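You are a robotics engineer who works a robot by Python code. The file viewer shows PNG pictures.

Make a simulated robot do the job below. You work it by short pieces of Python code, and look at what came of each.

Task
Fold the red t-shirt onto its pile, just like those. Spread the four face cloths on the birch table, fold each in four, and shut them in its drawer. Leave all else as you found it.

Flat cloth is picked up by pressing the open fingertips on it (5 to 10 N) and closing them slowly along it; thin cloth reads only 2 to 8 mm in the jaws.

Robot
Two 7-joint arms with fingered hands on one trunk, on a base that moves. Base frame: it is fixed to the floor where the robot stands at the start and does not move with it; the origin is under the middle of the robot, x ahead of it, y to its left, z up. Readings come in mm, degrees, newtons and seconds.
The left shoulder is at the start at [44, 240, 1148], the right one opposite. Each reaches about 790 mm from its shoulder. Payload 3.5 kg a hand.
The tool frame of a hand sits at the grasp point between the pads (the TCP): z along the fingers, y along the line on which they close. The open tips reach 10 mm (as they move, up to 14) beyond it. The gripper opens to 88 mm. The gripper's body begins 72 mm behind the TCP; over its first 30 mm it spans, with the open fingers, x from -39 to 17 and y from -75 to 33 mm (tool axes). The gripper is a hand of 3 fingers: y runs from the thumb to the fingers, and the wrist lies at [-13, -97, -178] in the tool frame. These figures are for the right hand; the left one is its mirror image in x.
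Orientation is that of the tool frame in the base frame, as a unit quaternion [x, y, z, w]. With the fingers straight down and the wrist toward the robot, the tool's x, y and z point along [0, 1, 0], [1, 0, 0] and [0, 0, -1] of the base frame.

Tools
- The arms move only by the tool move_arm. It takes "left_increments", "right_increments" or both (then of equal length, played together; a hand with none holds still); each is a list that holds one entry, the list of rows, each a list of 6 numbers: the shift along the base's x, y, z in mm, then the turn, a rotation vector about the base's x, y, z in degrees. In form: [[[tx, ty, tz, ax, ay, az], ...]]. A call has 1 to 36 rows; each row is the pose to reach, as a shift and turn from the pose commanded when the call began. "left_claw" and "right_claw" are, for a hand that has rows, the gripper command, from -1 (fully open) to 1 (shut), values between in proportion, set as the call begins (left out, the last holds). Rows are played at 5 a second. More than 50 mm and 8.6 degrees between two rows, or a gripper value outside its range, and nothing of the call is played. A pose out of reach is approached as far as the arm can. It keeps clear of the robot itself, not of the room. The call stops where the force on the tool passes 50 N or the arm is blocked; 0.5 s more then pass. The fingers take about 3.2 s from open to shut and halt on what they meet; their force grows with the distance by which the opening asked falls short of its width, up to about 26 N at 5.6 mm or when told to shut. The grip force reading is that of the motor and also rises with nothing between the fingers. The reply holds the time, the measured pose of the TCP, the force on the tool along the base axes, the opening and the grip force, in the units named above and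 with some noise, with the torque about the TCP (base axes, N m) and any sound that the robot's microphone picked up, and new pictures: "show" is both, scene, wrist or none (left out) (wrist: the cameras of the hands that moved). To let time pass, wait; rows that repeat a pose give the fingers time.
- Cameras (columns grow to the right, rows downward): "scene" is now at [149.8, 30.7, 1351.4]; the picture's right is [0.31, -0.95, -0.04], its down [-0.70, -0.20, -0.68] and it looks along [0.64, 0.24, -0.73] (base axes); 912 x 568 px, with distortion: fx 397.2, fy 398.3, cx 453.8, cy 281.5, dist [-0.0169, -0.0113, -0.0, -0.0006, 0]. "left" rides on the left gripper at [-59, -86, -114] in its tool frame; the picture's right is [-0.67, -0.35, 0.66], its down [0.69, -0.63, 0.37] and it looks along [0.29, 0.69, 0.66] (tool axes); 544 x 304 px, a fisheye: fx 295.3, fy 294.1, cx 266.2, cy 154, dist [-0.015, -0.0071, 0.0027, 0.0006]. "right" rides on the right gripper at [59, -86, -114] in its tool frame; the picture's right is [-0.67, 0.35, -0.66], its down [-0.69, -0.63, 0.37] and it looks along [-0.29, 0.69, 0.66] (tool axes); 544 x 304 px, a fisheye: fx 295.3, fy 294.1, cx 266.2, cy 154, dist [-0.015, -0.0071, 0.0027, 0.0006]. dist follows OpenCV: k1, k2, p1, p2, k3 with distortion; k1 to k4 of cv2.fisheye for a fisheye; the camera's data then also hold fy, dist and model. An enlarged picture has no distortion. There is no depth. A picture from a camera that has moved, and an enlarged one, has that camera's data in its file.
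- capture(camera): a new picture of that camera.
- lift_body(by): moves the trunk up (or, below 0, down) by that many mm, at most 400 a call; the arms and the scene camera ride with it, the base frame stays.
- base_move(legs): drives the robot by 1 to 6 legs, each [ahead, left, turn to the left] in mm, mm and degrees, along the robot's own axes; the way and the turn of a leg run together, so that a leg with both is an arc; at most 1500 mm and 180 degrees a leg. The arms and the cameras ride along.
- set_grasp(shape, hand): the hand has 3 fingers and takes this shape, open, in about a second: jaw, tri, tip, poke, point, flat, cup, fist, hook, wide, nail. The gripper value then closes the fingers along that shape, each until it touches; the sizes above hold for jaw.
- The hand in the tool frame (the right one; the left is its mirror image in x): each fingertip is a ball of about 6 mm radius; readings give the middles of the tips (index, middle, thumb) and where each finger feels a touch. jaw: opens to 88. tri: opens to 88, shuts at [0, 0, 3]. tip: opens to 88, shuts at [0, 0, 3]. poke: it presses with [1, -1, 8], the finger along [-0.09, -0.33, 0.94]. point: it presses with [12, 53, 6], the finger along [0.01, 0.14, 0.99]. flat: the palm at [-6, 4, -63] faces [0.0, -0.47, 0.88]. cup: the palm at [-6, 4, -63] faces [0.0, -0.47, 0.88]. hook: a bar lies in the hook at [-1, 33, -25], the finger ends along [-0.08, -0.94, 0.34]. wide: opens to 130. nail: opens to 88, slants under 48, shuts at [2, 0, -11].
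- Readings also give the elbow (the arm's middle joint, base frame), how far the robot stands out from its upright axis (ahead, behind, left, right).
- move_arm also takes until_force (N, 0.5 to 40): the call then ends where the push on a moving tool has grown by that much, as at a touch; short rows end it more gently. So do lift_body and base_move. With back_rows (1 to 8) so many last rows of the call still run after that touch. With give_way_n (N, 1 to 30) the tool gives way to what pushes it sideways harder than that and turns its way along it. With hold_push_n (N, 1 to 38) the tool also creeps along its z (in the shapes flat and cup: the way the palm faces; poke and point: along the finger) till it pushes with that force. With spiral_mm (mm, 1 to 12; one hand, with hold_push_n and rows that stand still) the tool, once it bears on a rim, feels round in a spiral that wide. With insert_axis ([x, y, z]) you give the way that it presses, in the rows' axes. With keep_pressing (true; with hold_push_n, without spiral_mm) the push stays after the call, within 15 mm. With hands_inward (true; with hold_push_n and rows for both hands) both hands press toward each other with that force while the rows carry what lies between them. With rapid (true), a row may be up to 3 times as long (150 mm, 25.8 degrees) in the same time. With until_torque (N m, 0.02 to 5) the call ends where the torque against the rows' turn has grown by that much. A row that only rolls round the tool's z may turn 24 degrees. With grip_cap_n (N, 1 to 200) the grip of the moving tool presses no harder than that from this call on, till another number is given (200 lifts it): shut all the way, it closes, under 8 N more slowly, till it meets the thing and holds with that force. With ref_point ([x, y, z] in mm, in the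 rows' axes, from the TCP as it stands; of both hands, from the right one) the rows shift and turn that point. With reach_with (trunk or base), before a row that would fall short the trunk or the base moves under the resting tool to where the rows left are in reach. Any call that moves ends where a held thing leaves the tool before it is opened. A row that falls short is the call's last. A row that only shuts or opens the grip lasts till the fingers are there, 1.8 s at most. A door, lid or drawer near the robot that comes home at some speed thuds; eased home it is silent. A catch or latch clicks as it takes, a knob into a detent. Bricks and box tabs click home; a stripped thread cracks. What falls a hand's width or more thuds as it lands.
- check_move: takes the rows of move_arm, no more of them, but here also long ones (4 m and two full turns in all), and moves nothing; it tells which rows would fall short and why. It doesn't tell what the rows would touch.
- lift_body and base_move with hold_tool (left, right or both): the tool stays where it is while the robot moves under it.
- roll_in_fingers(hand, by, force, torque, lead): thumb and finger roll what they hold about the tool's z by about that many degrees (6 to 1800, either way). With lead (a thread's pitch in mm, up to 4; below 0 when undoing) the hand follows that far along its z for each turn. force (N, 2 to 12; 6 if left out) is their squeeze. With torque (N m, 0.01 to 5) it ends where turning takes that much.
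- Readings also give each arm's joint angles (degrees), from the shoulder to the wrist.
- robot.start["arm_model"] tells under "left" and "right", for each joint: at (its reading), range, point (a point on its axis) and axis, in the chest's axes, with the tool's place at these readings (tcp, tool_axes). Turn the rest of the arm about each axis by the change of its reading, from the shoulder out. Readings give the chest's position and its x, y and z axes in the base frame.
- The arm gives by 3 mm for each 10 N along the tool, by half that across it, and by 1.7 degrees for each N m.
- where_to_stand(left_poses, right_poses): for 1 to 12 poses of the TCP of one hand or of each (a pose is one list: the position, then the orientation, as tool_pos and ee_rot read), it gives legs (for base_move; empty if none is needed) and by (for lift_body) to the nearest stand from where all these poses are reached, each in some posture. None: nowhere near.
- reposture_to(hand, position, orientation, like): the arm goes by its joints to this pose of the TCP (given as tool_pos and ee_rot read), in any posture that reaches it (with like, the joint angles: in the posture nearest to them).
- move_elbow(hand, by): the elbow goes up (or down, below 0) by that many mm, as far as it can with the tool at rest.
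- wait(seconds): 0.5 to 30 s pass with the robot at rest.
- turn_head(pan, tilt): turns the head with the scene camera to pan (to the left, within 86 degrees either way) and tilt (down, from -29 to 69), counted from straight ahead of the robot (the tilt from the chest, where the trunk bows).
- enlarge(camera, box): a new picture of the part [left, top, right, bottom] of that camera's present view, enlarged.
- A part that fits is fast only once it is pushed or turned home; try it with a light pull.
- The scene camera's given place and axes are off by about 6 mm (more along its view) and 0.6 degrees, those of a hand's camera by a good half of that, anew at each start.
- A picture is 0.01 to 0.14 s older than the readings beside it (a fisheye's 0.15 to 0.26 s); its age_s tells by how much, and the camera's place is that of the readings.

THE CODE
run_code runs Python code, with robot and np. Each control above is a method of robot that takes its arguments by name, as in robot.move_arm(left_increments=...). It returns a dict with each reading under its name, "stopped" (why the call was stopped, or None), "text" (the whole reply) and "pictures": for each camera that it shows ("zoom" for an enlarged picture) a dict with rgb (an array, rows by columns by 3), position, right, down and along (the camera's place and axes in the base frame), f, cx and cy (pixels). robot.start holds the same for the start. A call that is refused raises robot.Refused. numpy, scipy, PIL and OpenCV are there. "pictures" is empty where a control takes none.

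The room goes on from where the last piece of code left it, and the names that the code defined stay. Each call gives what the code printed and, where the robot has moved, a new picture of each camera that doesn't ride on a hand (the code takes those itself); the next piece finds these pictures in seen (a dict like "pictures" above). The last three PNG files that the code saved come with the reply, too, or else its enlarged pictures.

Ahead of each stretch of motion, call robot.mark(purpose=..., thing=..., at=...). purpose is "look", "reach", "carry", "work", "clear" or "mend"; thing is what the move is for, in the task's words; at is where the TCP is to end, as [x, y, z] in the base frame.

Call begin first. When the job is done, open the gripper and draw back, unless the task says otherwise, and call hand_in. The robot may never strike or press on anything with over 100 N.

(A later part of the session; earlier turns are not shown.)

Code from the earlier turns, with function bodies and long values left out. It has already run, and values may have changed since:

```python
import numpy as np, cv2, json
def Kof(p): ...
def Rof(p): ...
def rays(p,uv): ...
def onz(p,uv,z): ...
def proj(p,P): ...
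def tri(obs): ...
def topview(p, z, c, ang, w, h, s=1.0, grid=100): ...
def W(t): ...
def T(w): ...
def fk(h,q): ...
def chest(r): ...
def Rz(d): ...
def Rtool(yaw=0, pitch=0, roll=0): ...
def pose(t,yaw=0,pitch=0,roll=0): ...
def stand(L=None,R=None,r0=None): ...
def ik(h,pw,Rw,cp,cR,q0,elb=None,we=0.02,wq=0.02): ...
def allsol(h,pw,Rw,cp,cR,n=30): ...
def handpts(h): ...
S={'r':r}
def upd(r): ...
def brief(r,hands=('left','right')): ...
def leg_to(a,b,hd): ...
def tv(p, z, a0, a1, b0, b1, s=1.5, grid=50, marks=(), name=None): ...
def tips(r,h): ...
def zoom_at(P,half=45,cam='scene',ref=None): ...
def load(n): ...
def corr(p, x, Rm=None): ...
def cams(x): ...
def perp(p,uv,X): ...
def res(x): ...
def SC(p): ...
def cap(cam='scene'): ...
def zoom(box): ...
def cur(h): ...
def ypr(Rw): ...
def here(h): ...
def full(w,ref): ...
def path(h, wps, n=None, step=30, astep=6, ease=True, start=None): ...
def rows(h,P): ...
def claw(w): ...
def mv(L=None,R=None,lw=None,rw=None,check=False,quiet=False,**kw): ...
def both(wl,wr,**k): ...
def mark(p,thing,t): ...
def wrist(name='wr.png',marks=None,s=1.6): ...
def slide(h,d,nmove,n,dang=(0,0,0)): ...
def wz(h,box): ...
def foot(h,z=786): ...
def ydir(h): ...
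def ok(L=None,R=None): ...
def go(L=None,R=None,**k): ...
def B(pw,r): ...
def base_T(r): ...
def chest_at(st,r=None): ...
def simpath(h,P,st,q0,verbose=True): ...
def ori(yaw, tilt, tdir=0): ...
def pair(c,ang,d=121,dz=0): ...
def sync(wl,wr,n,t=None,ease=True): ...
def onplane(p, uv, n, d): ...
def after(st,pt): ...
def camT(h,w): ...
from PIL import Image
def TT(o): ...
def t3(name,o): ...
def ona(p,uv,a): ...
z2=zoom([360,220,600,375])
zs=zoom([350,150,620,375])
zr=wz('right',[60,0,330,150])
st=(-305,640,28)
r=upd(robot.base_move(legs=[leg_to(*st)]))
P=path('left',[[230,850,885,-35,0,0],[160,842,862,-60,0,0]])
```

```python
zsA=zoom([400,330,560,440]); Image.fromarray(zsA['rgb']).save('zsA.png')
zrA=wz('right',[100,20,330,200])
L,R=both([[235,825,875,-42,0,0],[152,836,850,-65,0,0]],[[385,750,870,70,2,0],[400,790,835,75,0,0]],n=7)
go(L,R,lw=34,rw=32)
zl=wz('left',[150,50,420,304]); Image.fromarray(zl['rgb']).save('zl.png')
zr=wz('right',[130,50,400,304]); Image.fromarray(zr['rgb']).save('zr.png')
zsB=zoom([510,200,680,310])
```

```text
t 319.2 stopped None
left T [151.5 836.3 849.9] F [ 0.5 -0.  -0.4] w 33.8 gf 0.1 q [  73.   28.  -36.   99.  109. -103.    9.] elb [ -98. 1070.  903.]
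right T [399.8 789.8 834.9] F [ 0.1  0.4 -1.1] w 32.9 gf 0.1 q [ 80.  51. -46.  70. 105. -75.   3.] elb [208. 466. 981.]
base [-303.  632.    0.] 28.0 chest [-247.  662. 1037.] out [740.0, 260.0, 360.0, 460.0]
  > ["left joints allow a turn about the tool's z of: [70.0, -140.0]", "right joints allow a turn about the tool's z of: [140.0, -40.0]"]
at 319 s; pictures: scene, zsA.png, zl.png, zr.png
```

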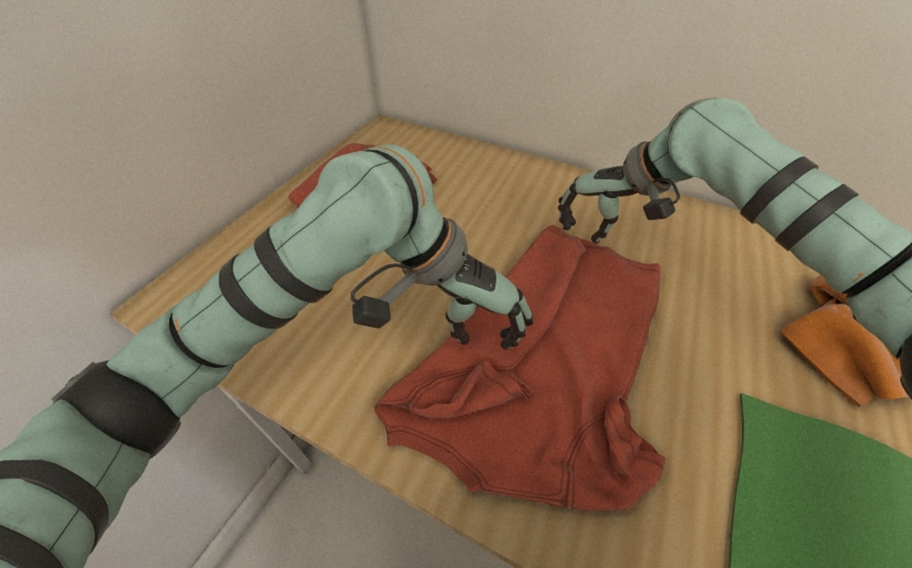

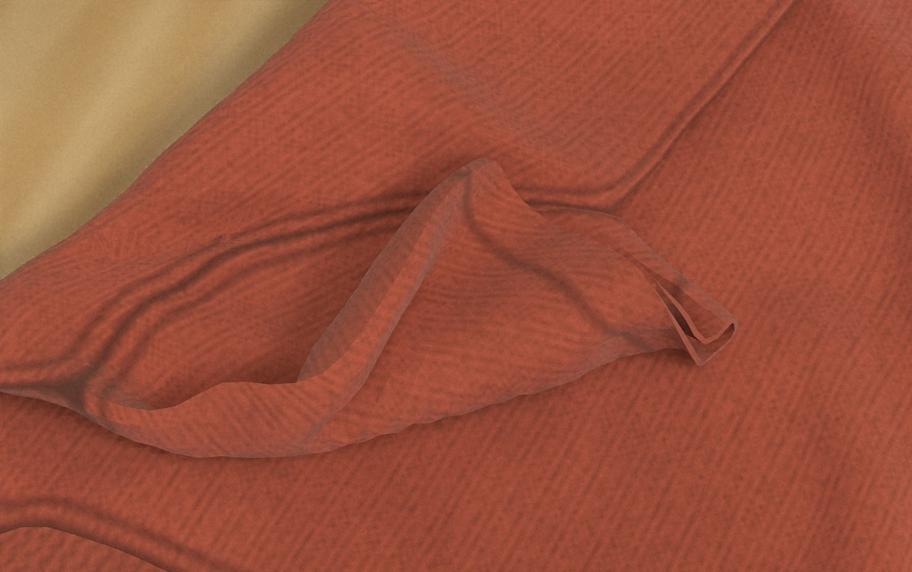

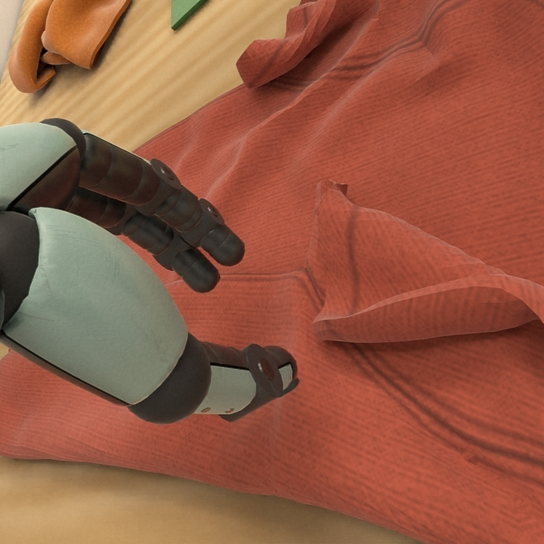

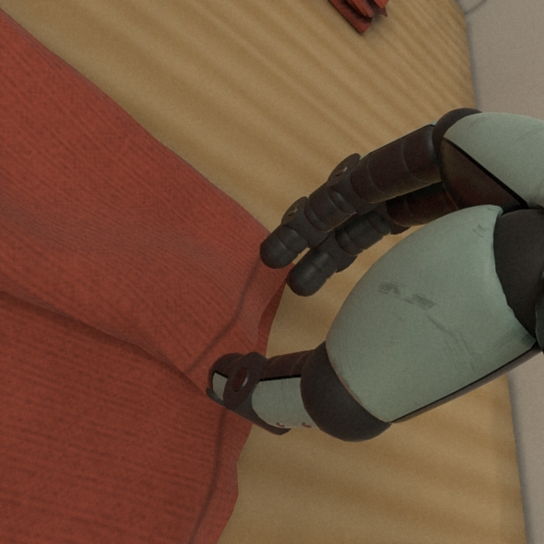

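```python
t3('ridge end',[(zsA,(484,158)),(zl,(314,322))])
t3('ridge hemline',[(zsA,(468,168)),(zl,(356,315))])
t3('ridge root',[(zsA,(310,378)),(zl,(505,288))])
t3('armpit',[(zsA,(618,195)),(zl,(303,271))])
t3('low corner',[(zsA,(700,365)),(zl,(347,184))])
Image.fromarray(zsB['rgb']).save('zsB.png'); Image.fromarray(zrA['rgb']).save('zrA.png')
tv(zr,790,330,470,730,900,s=4,grid=20,name='tv.png');
```

```text
ridge end [150. 832. 809.] [0.6 0.6]
ridge hemline [138. 834. 812.] [5. 5.]
ridge root [ 84. 841. 815.] [2. 2.]
armpit [163. 803. 794.] [0.7 0.7]
low corner [134. 771. 793.] [0.8 0.8]
at 319 s; pictures: zsB.png, zrA.png, tv.png
```

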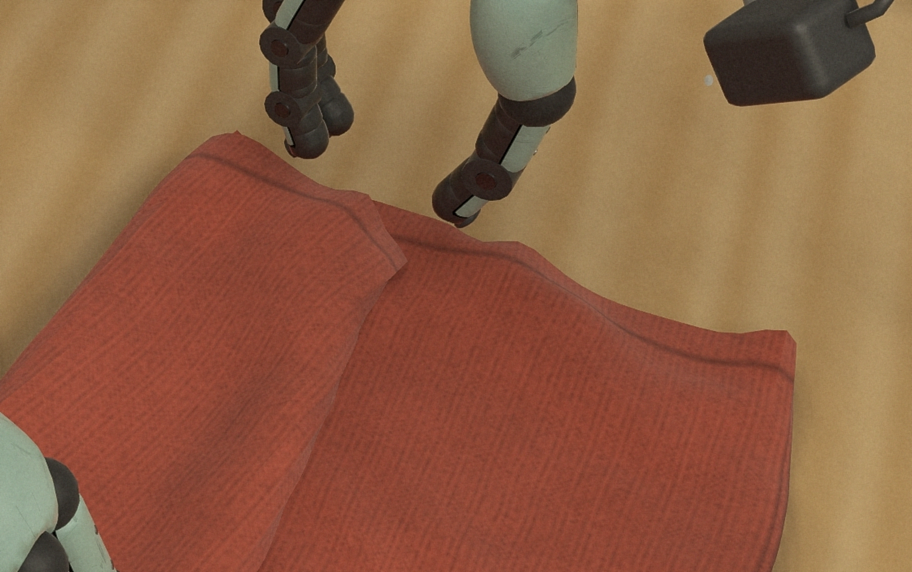

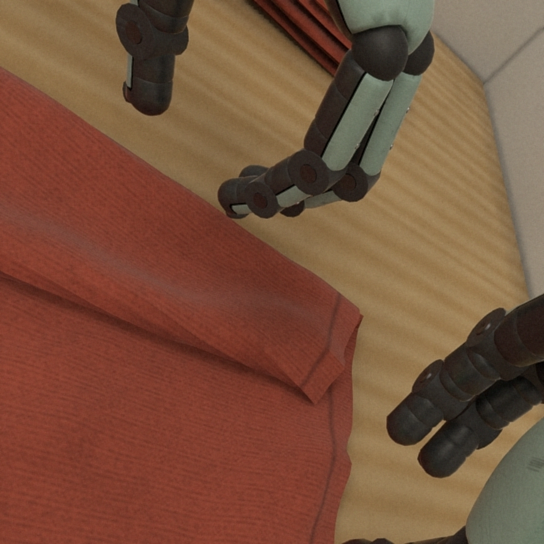

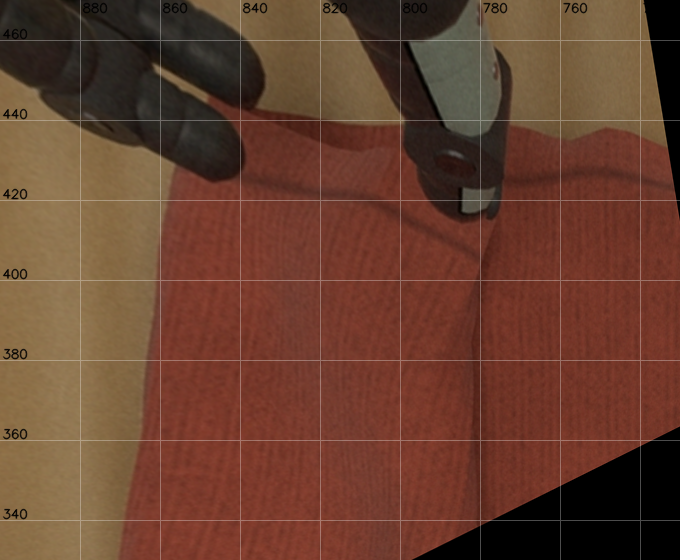

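```python
t3('flap hem corner',[(zsB,(405,262)),(zrA,(314,404))])
L,R=both([[138,832,825,-82,0,0],[136,832,802,-85,0,0]],[[398,791,812,80,0,0],[398,791,795,80,0,0]],n=6)
go(L,R)
w=wrist('wr0.png')
mark('mend','red t-shirt left flap',[132,784,803])
go(slide('left',[0,0,0],1,6),slide('right',[1,5,0],5,6),lw=0,rw=0)
L,R=both([[134,832,835,-80,0,0]],[[402,808,822,80,0,0]],n=4)
go(L,R)
w=wrist()
```

```text
flap hem corner [414. 778. 790.] [0.7 0.7]
t 321.1 stopped None
left T [135.7 831.9 802.3] F [-0.3  0.5  0. ] w 33.8 gf 0.0 q [  70.   24.  -37.   92.  117. -109.  -10.] elb [-101. 1054.  880.]
right T [398.2 791.9 795.2] F [-1.1 -0.5  1.4] w 32.2 gf 0.1 q [ 77.  47. -45.  64. 106. -74.  -8.] elb [204. 475. 959.]
base [-303.  632.    0.] 28.0 chest [-247.  662. 1037.] out [740.0, 260.0, 350.0, 450.0]
  > ["left joints allow a turn about the tool's z of: [70.0, -130.0]", "right joints allow a turn about the tool's z of: [140.0, -30.0]"]
t 323.4 stopped None
left T [136.8 831.9 802. ] F [-0.1  0.5  0. ] w 0.0 gf 25.8 q [  70.   24.  -37.   92.  117. -109.  -11.] elb [-100. 1054.  880.]
right T [399.2 795.9 795.6] F [-1.2 -0.5  0.1] w 0.0 gf 26.2 q [ 77.  46. -45.  63. 106. -74.  -8.] elb [204. 479. 959.]
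base [-303.  632.    0.] 28.0 chest [-247.  662. 1037.] out [730.0, 260.0, 350.0, 450.0]
  > ["left joints allow a turn about the tool's z of: [70.0, -130.0]", "right joints allow a turn about the tool's z of: [140.0, -30.0]"]
t 324.7 stopped None
left T [134.1 831.6 834.7] F [-1.   0.7 -0.6] w 0.0 gf 25.9 q [  72.   27.  -37.   96.  118. -108.   -3.] elb [ -96. 1065.  898.]
right T [401.9 808.9 821.4] F [-0.6  0.2 -1.1] w 0.0 gf 26.0 q [ 81.  46. -45.  62. 107. -76.  -6.] elb [207. 491. 973.]
base [-303.  632.    0.] 28.0 chest [-247.  662. 1037.] out [740.0, 260.0, 360.0, 440.0]
  > ["left joints allow a turn about the tool's z of: [60.0, -130.0]", "right joints allow a turn about the tool's z of: [130.0, -30.0]"]
at 325 s; pictures: scene, wr0.png, wr.png
```

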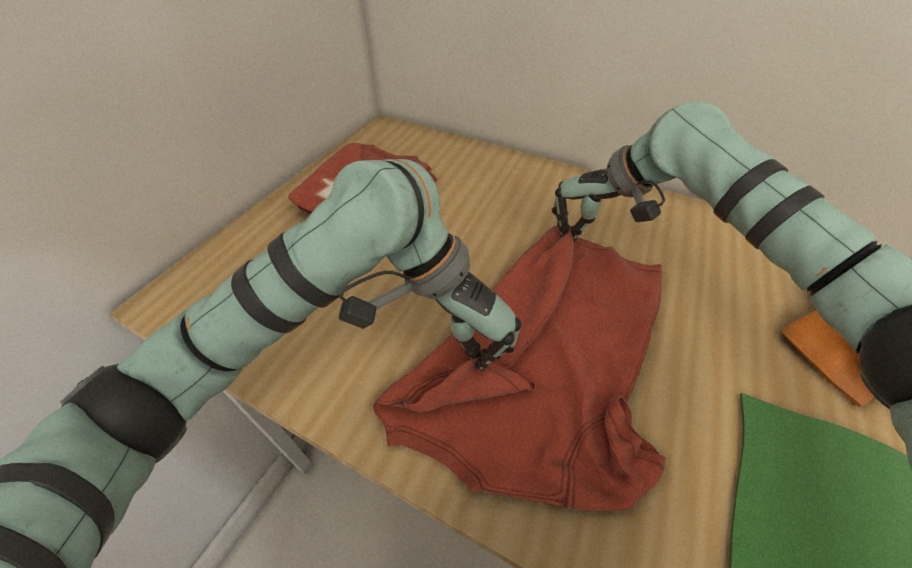

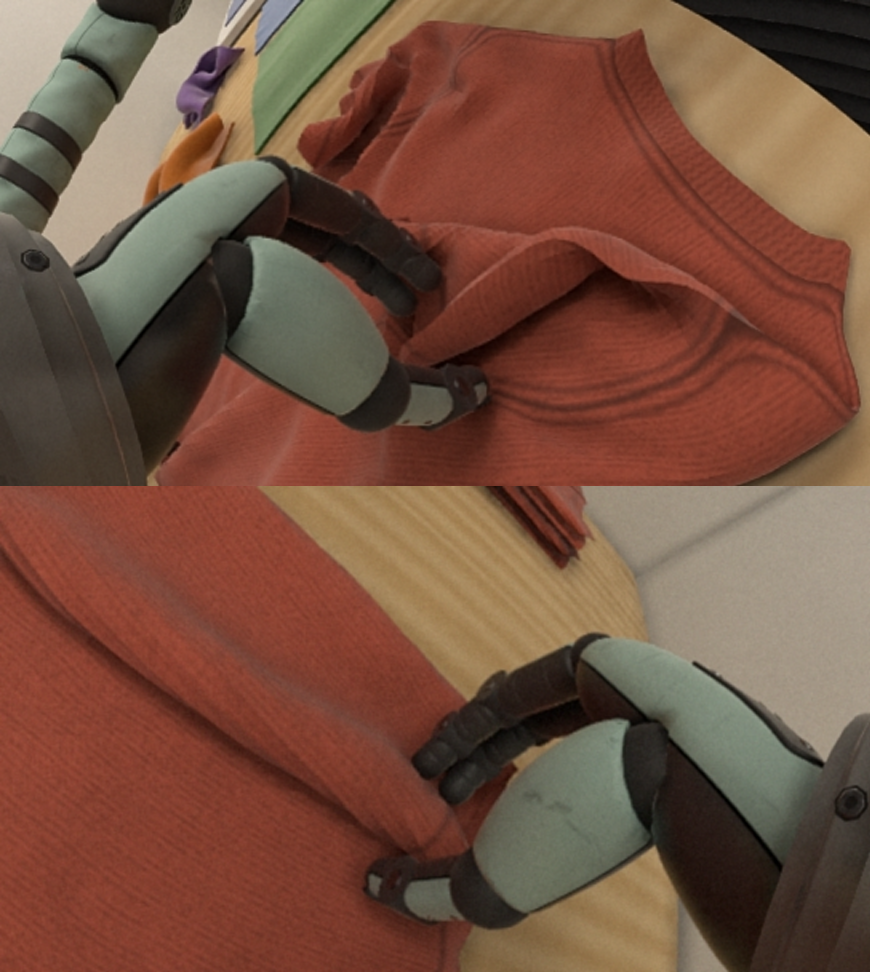

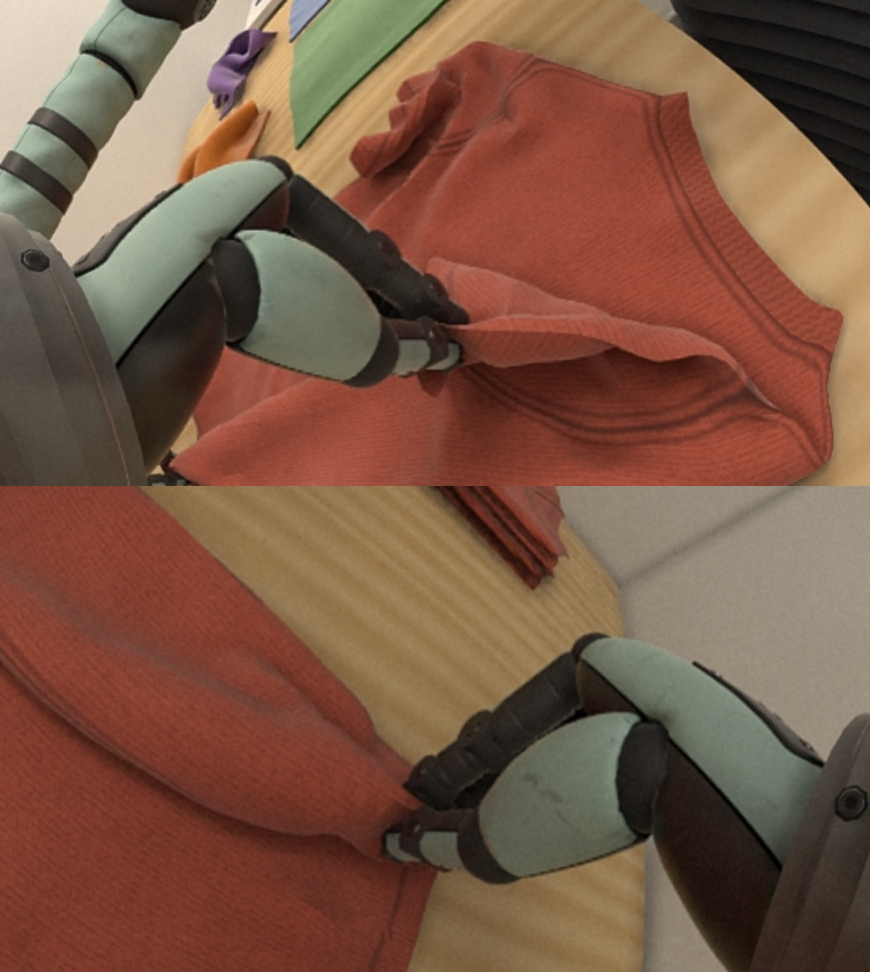

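```python
L,R=both([[130,852,885,-78,5,0],[128,878,922,-75,8,0]],[[410,850,840,80,4,0],[418,888,840,80,8,0]],n=7)
simpath('left',L[-1:],(-303,632,28),S['r']['left_joint angles']); simpath('right',R[-1:],(-303,632,28),S['r']['right_joint angles'])
go(L,R)
zs=zoom([340,190,680,460]); Image.fromarray(zs['rgb']).save('zs.png')
w=wrist()
```

```text
left [128. 878. 922. -75.   8.   0.] err 0.0 0.0 q [  75.   36.  -28.   98.  130. -107.    0.] elb [-110. 1105.  932.] wrist [ 109.  998. 1085.]
right [418. 888. 840.  80.   8.   0.] err 0.1 0.0 q [ 89.  32. -43.  40. 106. -69. -19.] elb [200. 571. 985.] wrist [ 409.  767. 1003.]
t 328.7 stopped None
left T [127.9 878.9 922.4] F [ 0.3 -0.5  0. ] w 0.0 gf 26.3 q [  76.   36.  -28.   99.  130. -107.    0.] elb [-113. 1106.  934.]
right T [418.4 887.5 839.8] F [ 0.1  0.2 -1. ] w 0.0 gf 25.7 q [ 88.  33. -42.  42. 106. -70. -18.] elb [197. 567. 985.]
base [-303.  632.    0.] 28.0 chest [-247.  663. 1037.] out [790.0, 260.0, 400.0, 370.0]
  > ["left joints allow a turn about the tool's z of: [40.0, -180.0]", "right joints allow a turn about the tool's z of: [110.0, -10.0]"]
at 329 s; pictures: scene, zs.png, wr.png
```

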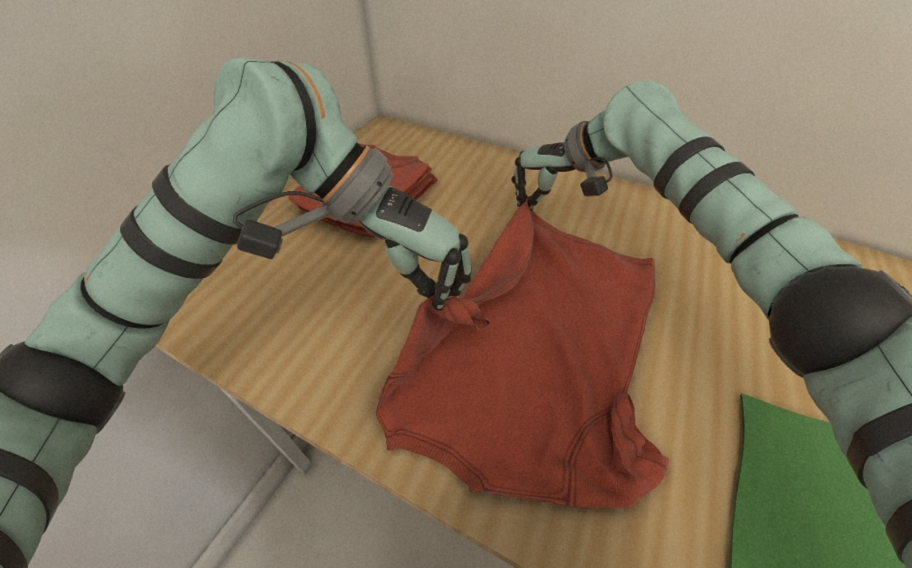

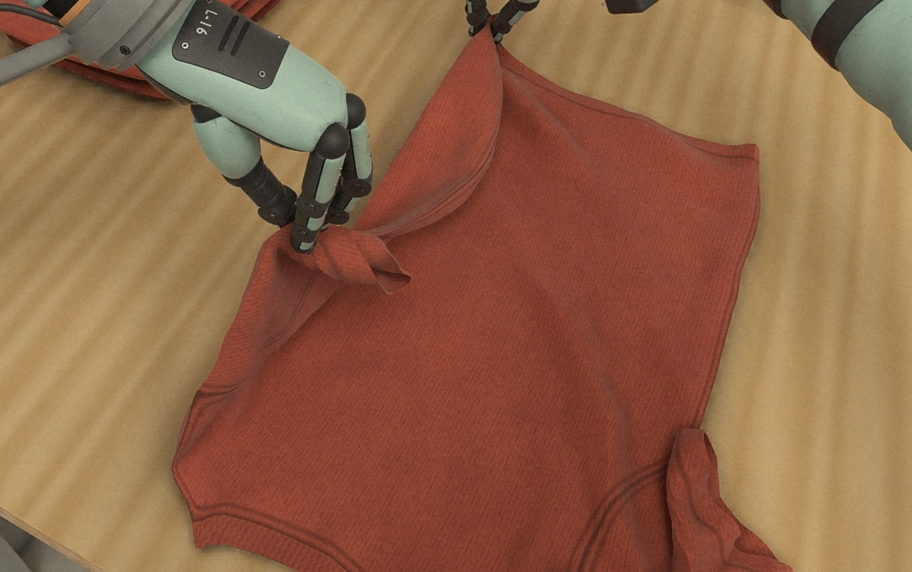

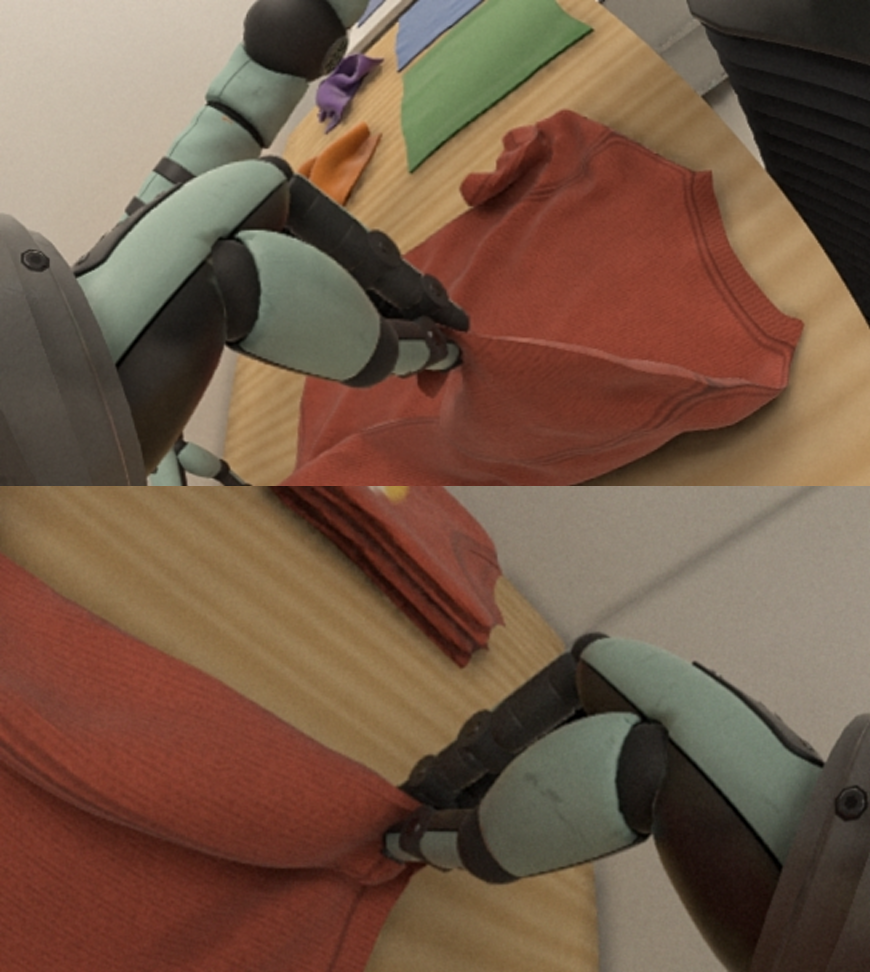

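```python
L,R=both([[130,835,875,-78,10,0],[132,795,812,-80,15,0]],[[420,875,825,80,4,0],[421,866,802,80,0,0]],n=7)
go(L,R)
zs=zoom([340,190,690,520]); Image.fromarray(zs['rgb']).save('zs.png')
tv(zs,790,0,500,600,1020,s=1.9,name='tv.png')
w=wrist()
```

```text
t 331.1 stopped None
left T [131.7 794.  811.9] F [ 0.5 -0.4 -0.2] w 0.0 gf 26.0 q [  61.   20.  -30.   97.  113. -100.  -13.] elb [-123. 1035.  838.]
right T [421.8 865.6 802.6] F [-0.1  0.9 -1.7] w 0.0 gf 25.9 q [ 89.  30. -44.  34. 105. -74. -19.] elb [192. 581. 984.]
base [-303.  632.    0.] 28.0 chest [-247.  663. 1037.] out [780.0, 260.0, 340.0, 350.0]
  > ["left joints allow a turn about the tool's z of: [90.0, -120.0]", "right joints allow a turn about the tool's z of: [100.0, 0.0]"]
at 331 s; pictures: scene, zs.png, tv.png, wr.png
```

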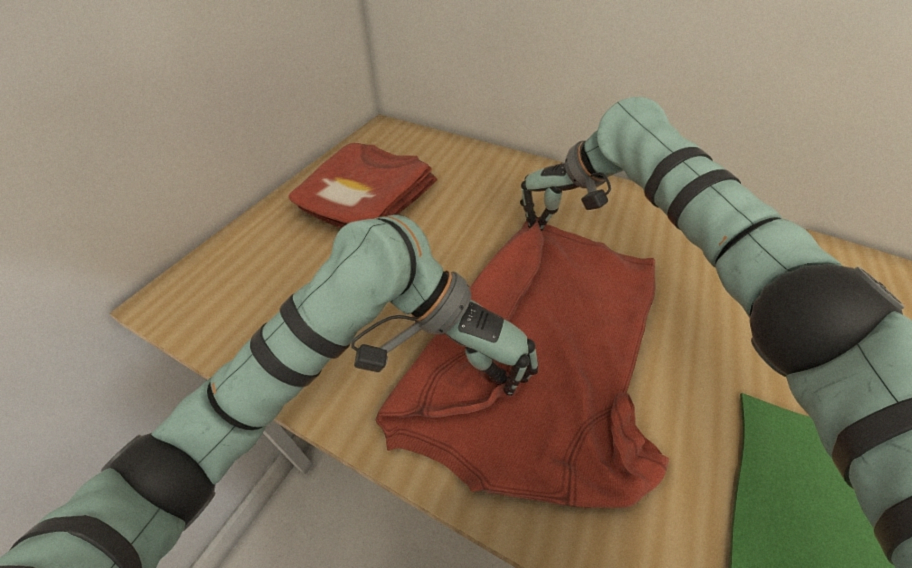

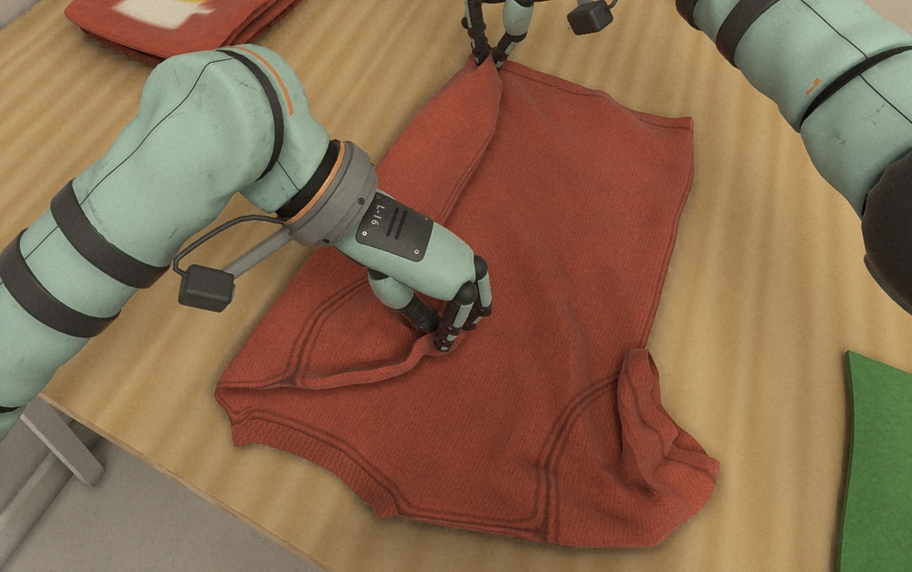

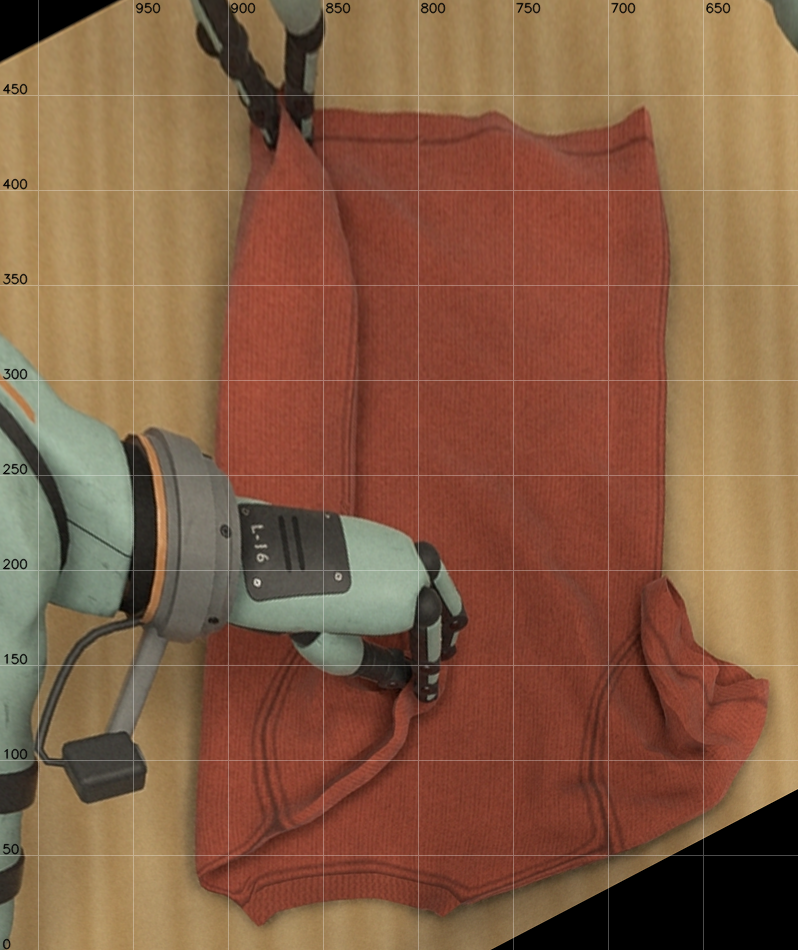

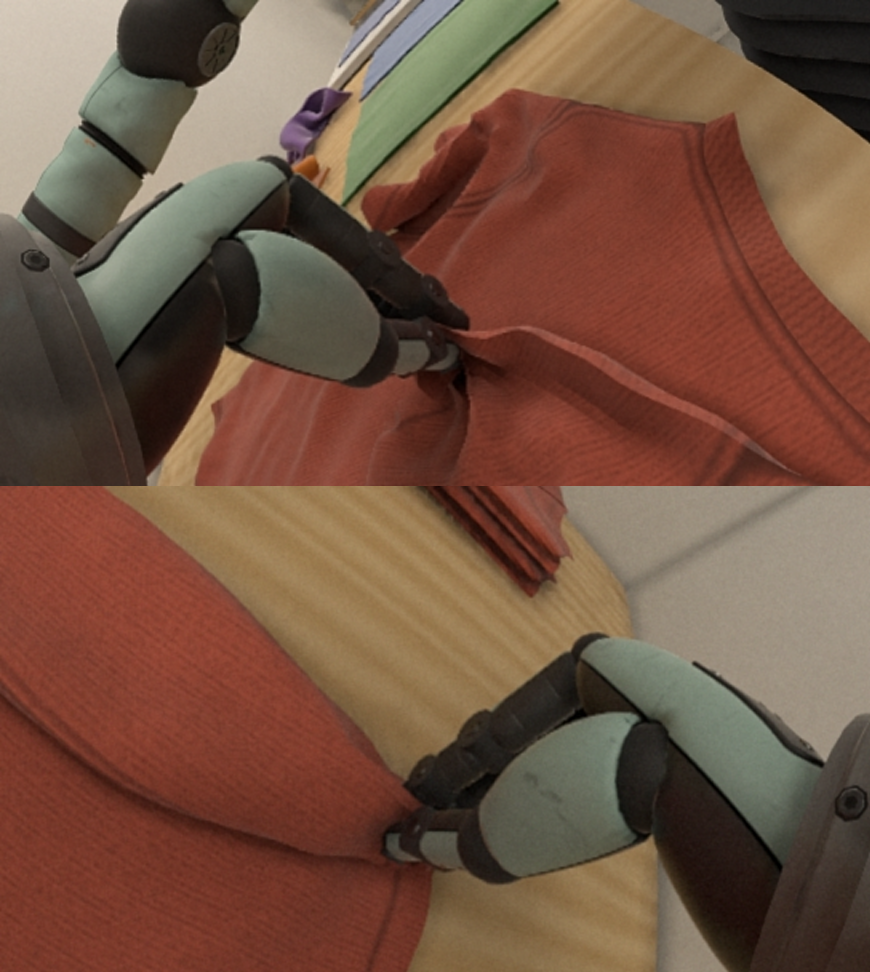

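```python
L,R=both([[132,808,806,-80,12,0]],[[421,876,800,80,1,0]],n=3)
go(L,R)
mark('clear','red t-shirt left flap',[135,630,830])
mv(slide('left',[0,0,3],3,4),slide('right',[0,0,3],3,4),lw=28,rw=28)
L,R=both([[133,800,850,-78,8,0],[135,700,865,-75,3,0],[136,634,838,-72,0,0]],[[421,868,842,80,2,0],[422,760,860,80,0,0],[424,686,830,80,0,0]],step=34)
go(L,R,lw=34,rw=32)
zs=zoom([340,190,690,520]); Image.fromarray(zs['rgb']).save('zs.png')
tv(zs,790,0,500,600,1020,s=1.9,name='tv.png')
w=wrist(marks=np.vstack([foot('left',783),foot('right',783)]))
```

```text
t 332.8 stopped None
left T [132.1 807.9 805.8] F [-0.2 -0.2  0.2] w 0.0 gf 26.6 q [  62.   21.  -31.   96.  114. -101.  -12.] elb [-122. 1044.  845.]
right T [420.5 876.4 799.2] F [-0.2 -0.8  0.5] w 0.0 gf 26.6 q [ 90.  28. -43.  31. 104. -73. -22.] elb [188. 592. 984.]
base [-303.  632.    0.] 28.0 chest [-247.  663. 1037.] out [790.0, 260.0, 350.0, 340.0]
  > ["left joints allow a turn about the tool's z of: [80.0, -110.0]", "right joints allow a turn about the tool's z of: [100.0, 0.0]"]
t 334.1 stopped None
left T [132.1 808.1 809.1] F [ 0.5 -0.3 -0.3] w 28.4 gf 0.0 q [  62.   22.  -31.   97.  114. -101.  -12.] elb [-122. 1045.  847.]
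right T [420.4 875.8 801.8] F [ 0.1 -0.3 -1.3] w 29.9 gf 4.5 q [ 90.  29. -43.  32. 104. -73. -21.] elb [190. 590. 984.]
base [-303.  632.    0.] 28.0 chest [-247.  663. 1037.] out [800.0, 260.0, 350.0, 340.0]
  > ["left joints allow a turn about the tool's z of: [80.0, -110.0]", "right joints allow a turn about the tool's z of: [100.0, 0.0]"]
t 336.8 stopped None
left T [136.1 633.8 837.6] F [-0.2 -0.7  0.4] w 33.1 gf 0.0 q [ 85.   6. -53.  91.  96. -89.  17.] elb [-32. 959. 925.]
right T [423.5 686.5 830.2] F [ 0.3  1.1 -1.3] w 31.5 gf 0.1 q [ 71.  60. -37.  70. 117. -80. -13.] elb [198. 402. 975.]
base [-303.  632.    0.] 28.0 chest [-247.  661. 1037.] out [710.0, 260.0, 310.0, 510.0]
  > ["left joints allow a turn about the tool's z of: [60.0, -100.0]", "right joints allow a turn about the tool's z of: [140.0, -40.0]"]
at 337 s; pictures: scene, zs.png, tv.png, wr.png
```

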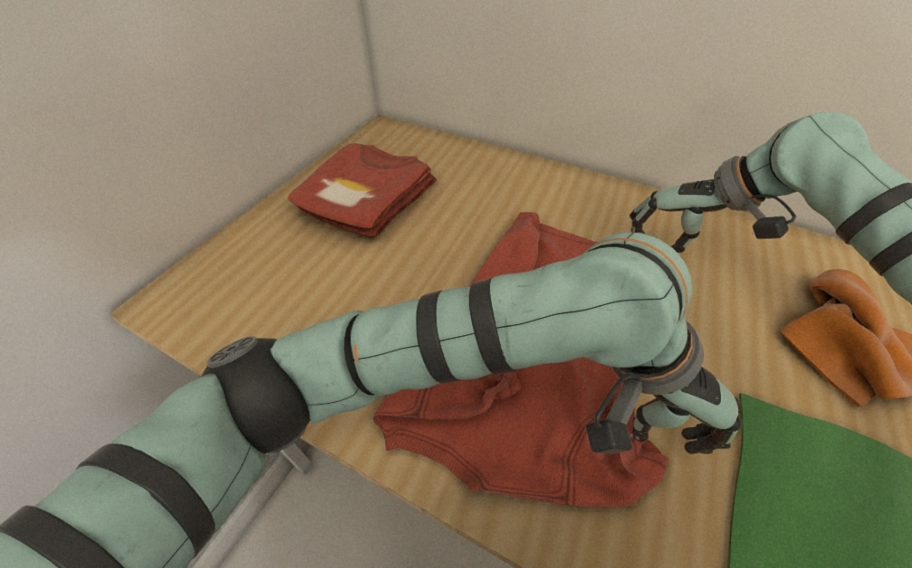

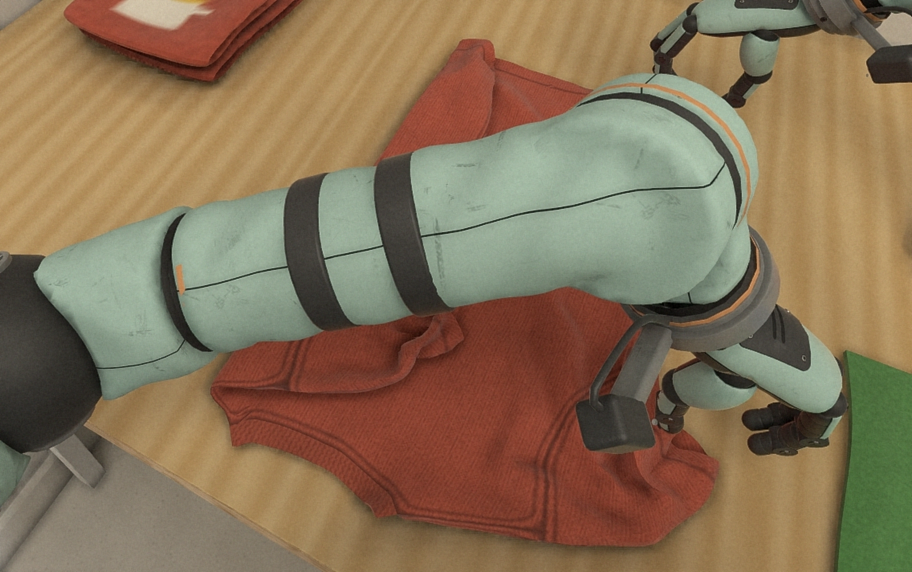

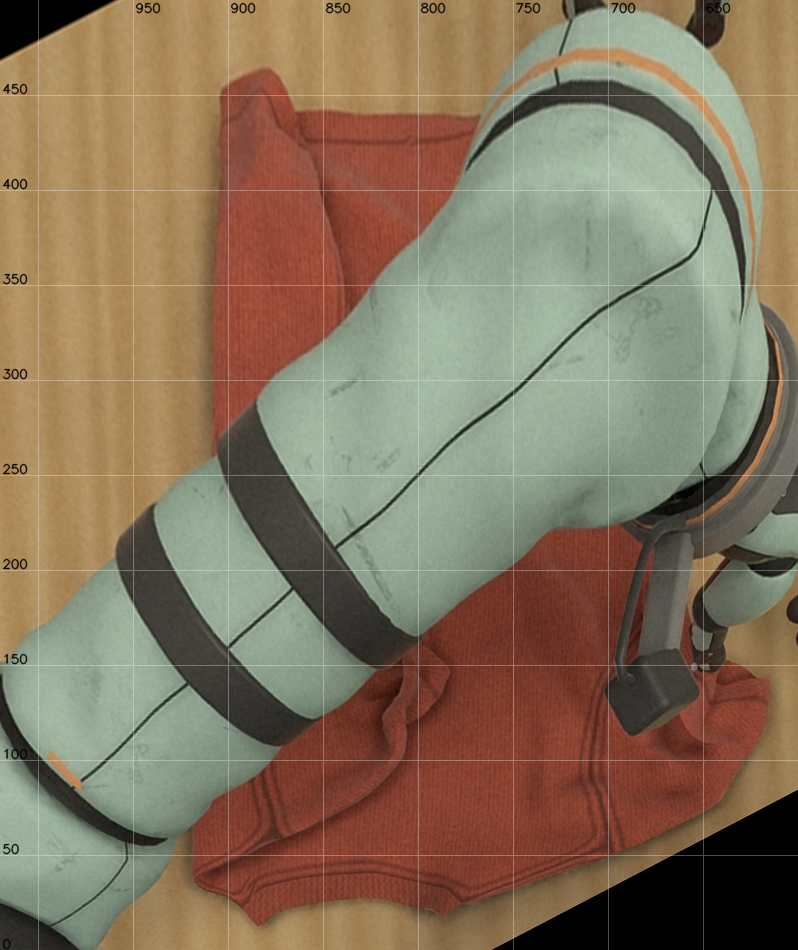

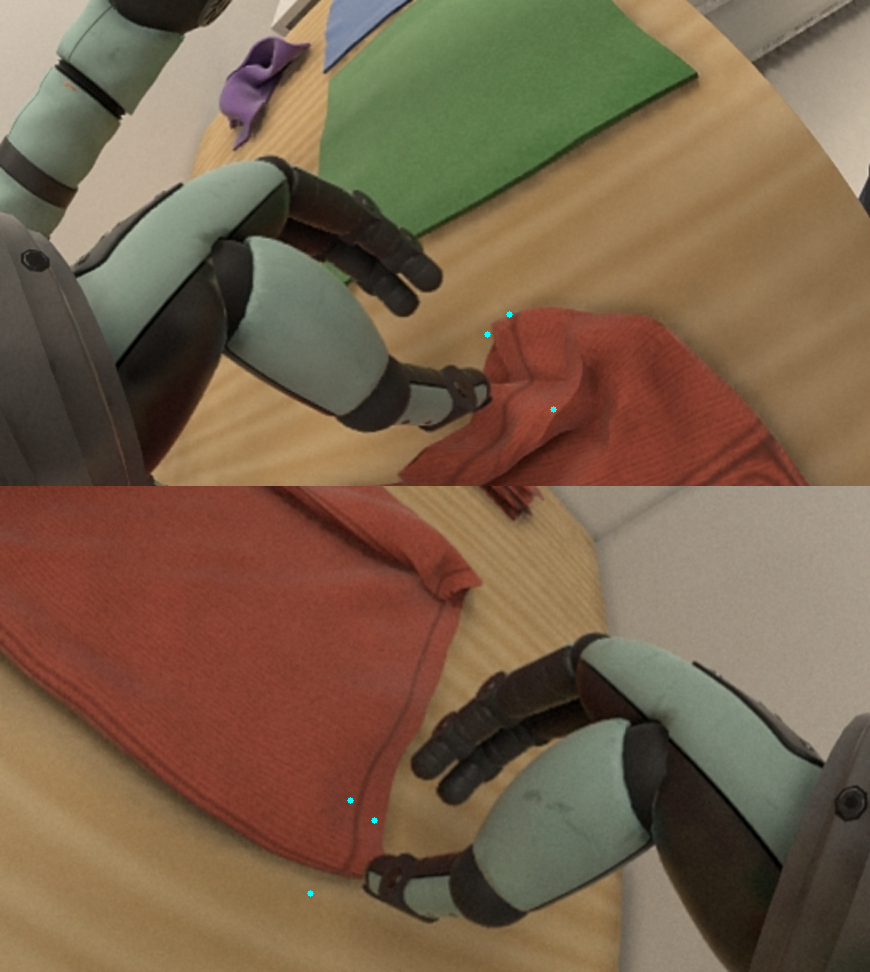

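```python
mark('reach','red t-shirt right side',[129,629,792])
L,R=both([[130,629,810,-78,0,0],[129,629,795,-80,0,0]],[[418,687,808,82,0,0],[417,687,794,82,0,0]],n=5)
go(L,R,lw=28,rw=28)
mv(slide('left',[0,0,0],1,3),slide('right',[0,0,0],1,3),hold_push_n=5)
mark('work','red t-shirt right side',[132,878,810])
mv(slide('left',[-1,8,0],4,7),slide('right',[1,9,0],4,7),lw=0,rw=0,hold_push_n=5)
L,R=both([[130,650,850,-78,0,0],[131,700,905,-76,4,0]],[[418,705,818,82,0,0],[419,728,838,82,0,0]],n=7)
go(L,R)
zs=zoom([340,190,740,540]); Image.fromarray(zs['rgb']).save('zs.png')
w=wrist()
```

```text
t 338.1 stopped None
left T [129.5 628.8 795.2] F [ 0.7 -0.2 -0.6] w 27.9 gf 0.0 q [ 80.   4. -56.  88.  96. -88.   5.] elb [-41. 951. 901.]
right T [418.1 686.5 794. ] F [-0.4  0.7  0.3] w 26.1 gf 0.0 q [ 68.  58. -37.  69. 115. -78. -18.] elb [193. 404. 957.]
base [-303.  632.    0.] 28.0 chest [-247.  661. 1037.] out [700.0, 260.0, 310.0, 510.0]
  > ["left joints allow a turn about the tool's z of: [50.0, -100.0]", "right joints allow a turn about the tool's z of: [140.0, -40.0]"]
t 339.0 stopped None
left T [129.3 629.1 790.5] F [ 0.5 -0.1  2.2] w 28.3 gf 0.1 q [ 80.   4. -56.  87.  96. -87.   5.] elb [-43. 950. 899.]
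right T [417.5 686.8 791.7] F [-0.9  0.2  2.8] w 26.5 gf 0.1 q [ 67.  58. -37.  68. 115. -78. -18.] elb [193. 404. 955.]
base [-303.  632.    0.] 28.0 chest [-248.  661. 1037.] out [700.0, 260.0, 310.0, 510.0]
  > ["left joints allow a turn about the tool's z of: [50.0, -100.0]", "right joints allow a turn about the tool's z of: [140.0, -40.0]"]
t 340.9 stopped None
left T [128.  636.7 791. ] F [0.5 0.2 3.6] w 0.0 gf 25.6 q [ 80.   6. -56.  88.  96. -87.   5.] elb [-44. 956. 898.]
right T [418.  695.9 791.3] F [-0.6 -0.5  5.9] w 0.0 gf 26.2 q [ 68.  57. -37.  67. 114. -78. -18.] elb [195. 413. 954.]
base [-303.  632.    0.] 28.0 chest [-248.  661. 1037.] out [700.0, 260.0, 310.0, 500.0]
  > ["left joints allow a turn about the tool's z of: [60.0, -100.0]", "right joints allow a turn about the tool's z of: [140.0, -40.0]"]
t 342.8 stopped None
left T [131.3 700.1 903.5] F [-0.2 -0.1  0.8] w 0.0 gf 26.0 q [ 87.  18. -46.  98. 111. -92.  13.] elb [ -41. 1018.  955.]
right T [418.9 728.  834.9] F [-0.3 -1.  -3. ] w 0.0 gf 26.0 q [ 75.  55. -39.  66. 115. -82. -12.] elb [205. 436. 976.]
base [-303.  632.    0.] 28.0 chest [-247.  662. 1037.] out [720.0, 260.0, 300.0, 480.0]
  > ["left joints allow a turn about the tool's z of: [70.0, -120.0]", "right joints allow a turn about the tool's z of: [140.0, -30.0]"]
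at 343 s; pictures: scene, zs.png, wr.png
```

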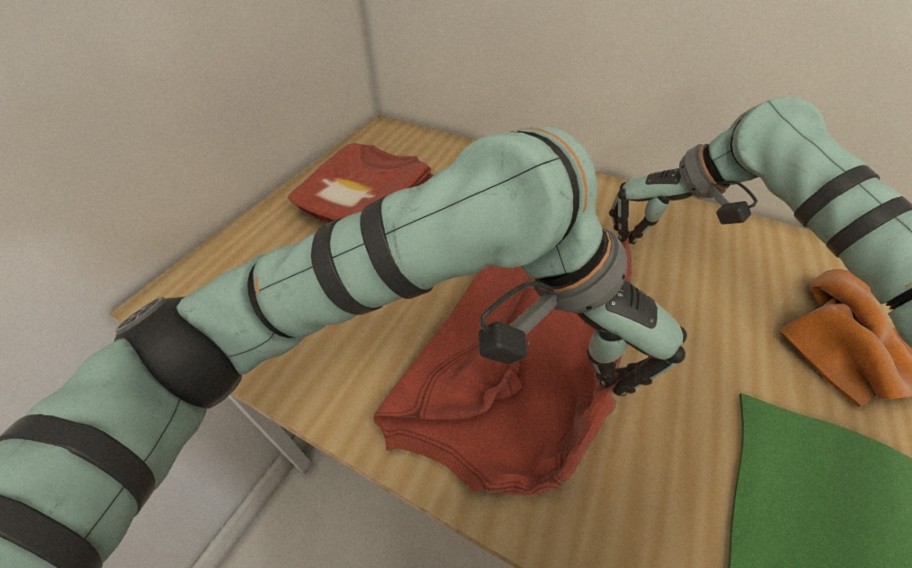

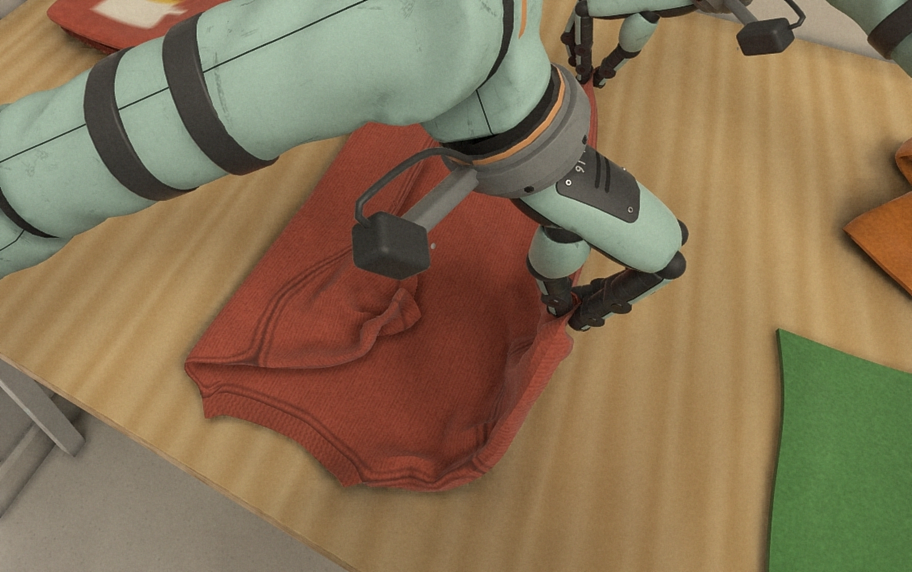

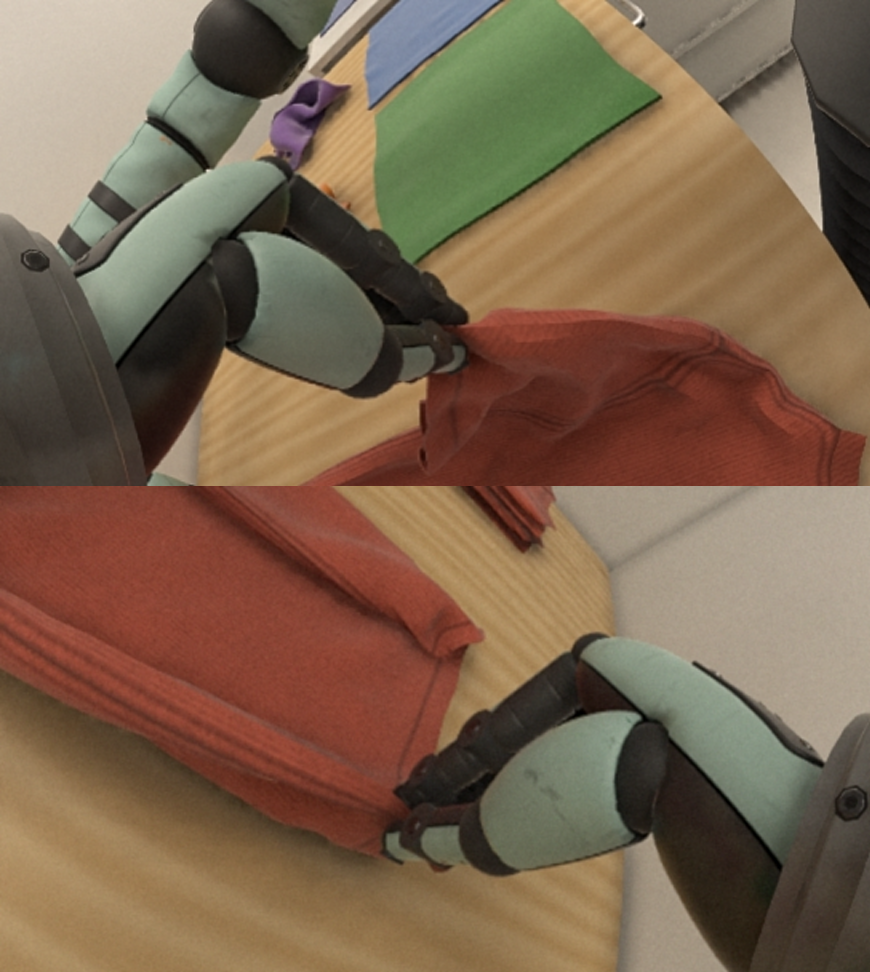

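```python
L,R=both([[131,770,915,-76,10,0],[132,830,870,-76,18,0],[132,866,816,-76,22,0]],[[421,750,836,80,-2,0],[422,770,822,78,-6,0],[422,780,803,76,-8,0]],n=9)
simpath('left',L[-1:],(-303,632,28),S['r']['left_joint angles'])
go(L,R)
zs=zoom([340,190,690,520]); Image.fromarray(zs['rgb']).save('zs.png')
tv(zs,792,0,500,640,1020,s=1.9,name='tv.png')
w=wrist()
```

```text
left [132. 866. 816. -76.  22.   0.] err 0.0 0.0 q [ 57.  30. -25.  94. 123. -95. -24.] elb [-156. 1079.  844.] wrist [ 106. 1021.  945.]
t 345.7 stopped None
left T [131.3 867.  815.5] F [ 0.7 -0.3  0.6] w 0.0 gf 26.4 q [ 58.  31. -27.  95. 124. -93. -24.] elb [-160. 1085.  848.]
right T [422.5 780.1 803.3] F [1.2 0.  0.7] w 0.0 gf 25.7 q [ 83.  44. -46.  53. 106. -83.  -5.] elb [209. 507. 979.]
base [-303.  632.    0.] 28.0 chest [-247.  663. 1037.] out [750.0, 260.0, 410.0, 420.0]
  > ["left joints allow a turn about the tool's z of: [80.0, -140.0]", "right joints allow a turn about the tool's z of: [120.0, -20.0]"]
at 346 s; pictures: scene, zs.png, tv.png, wr.png
```

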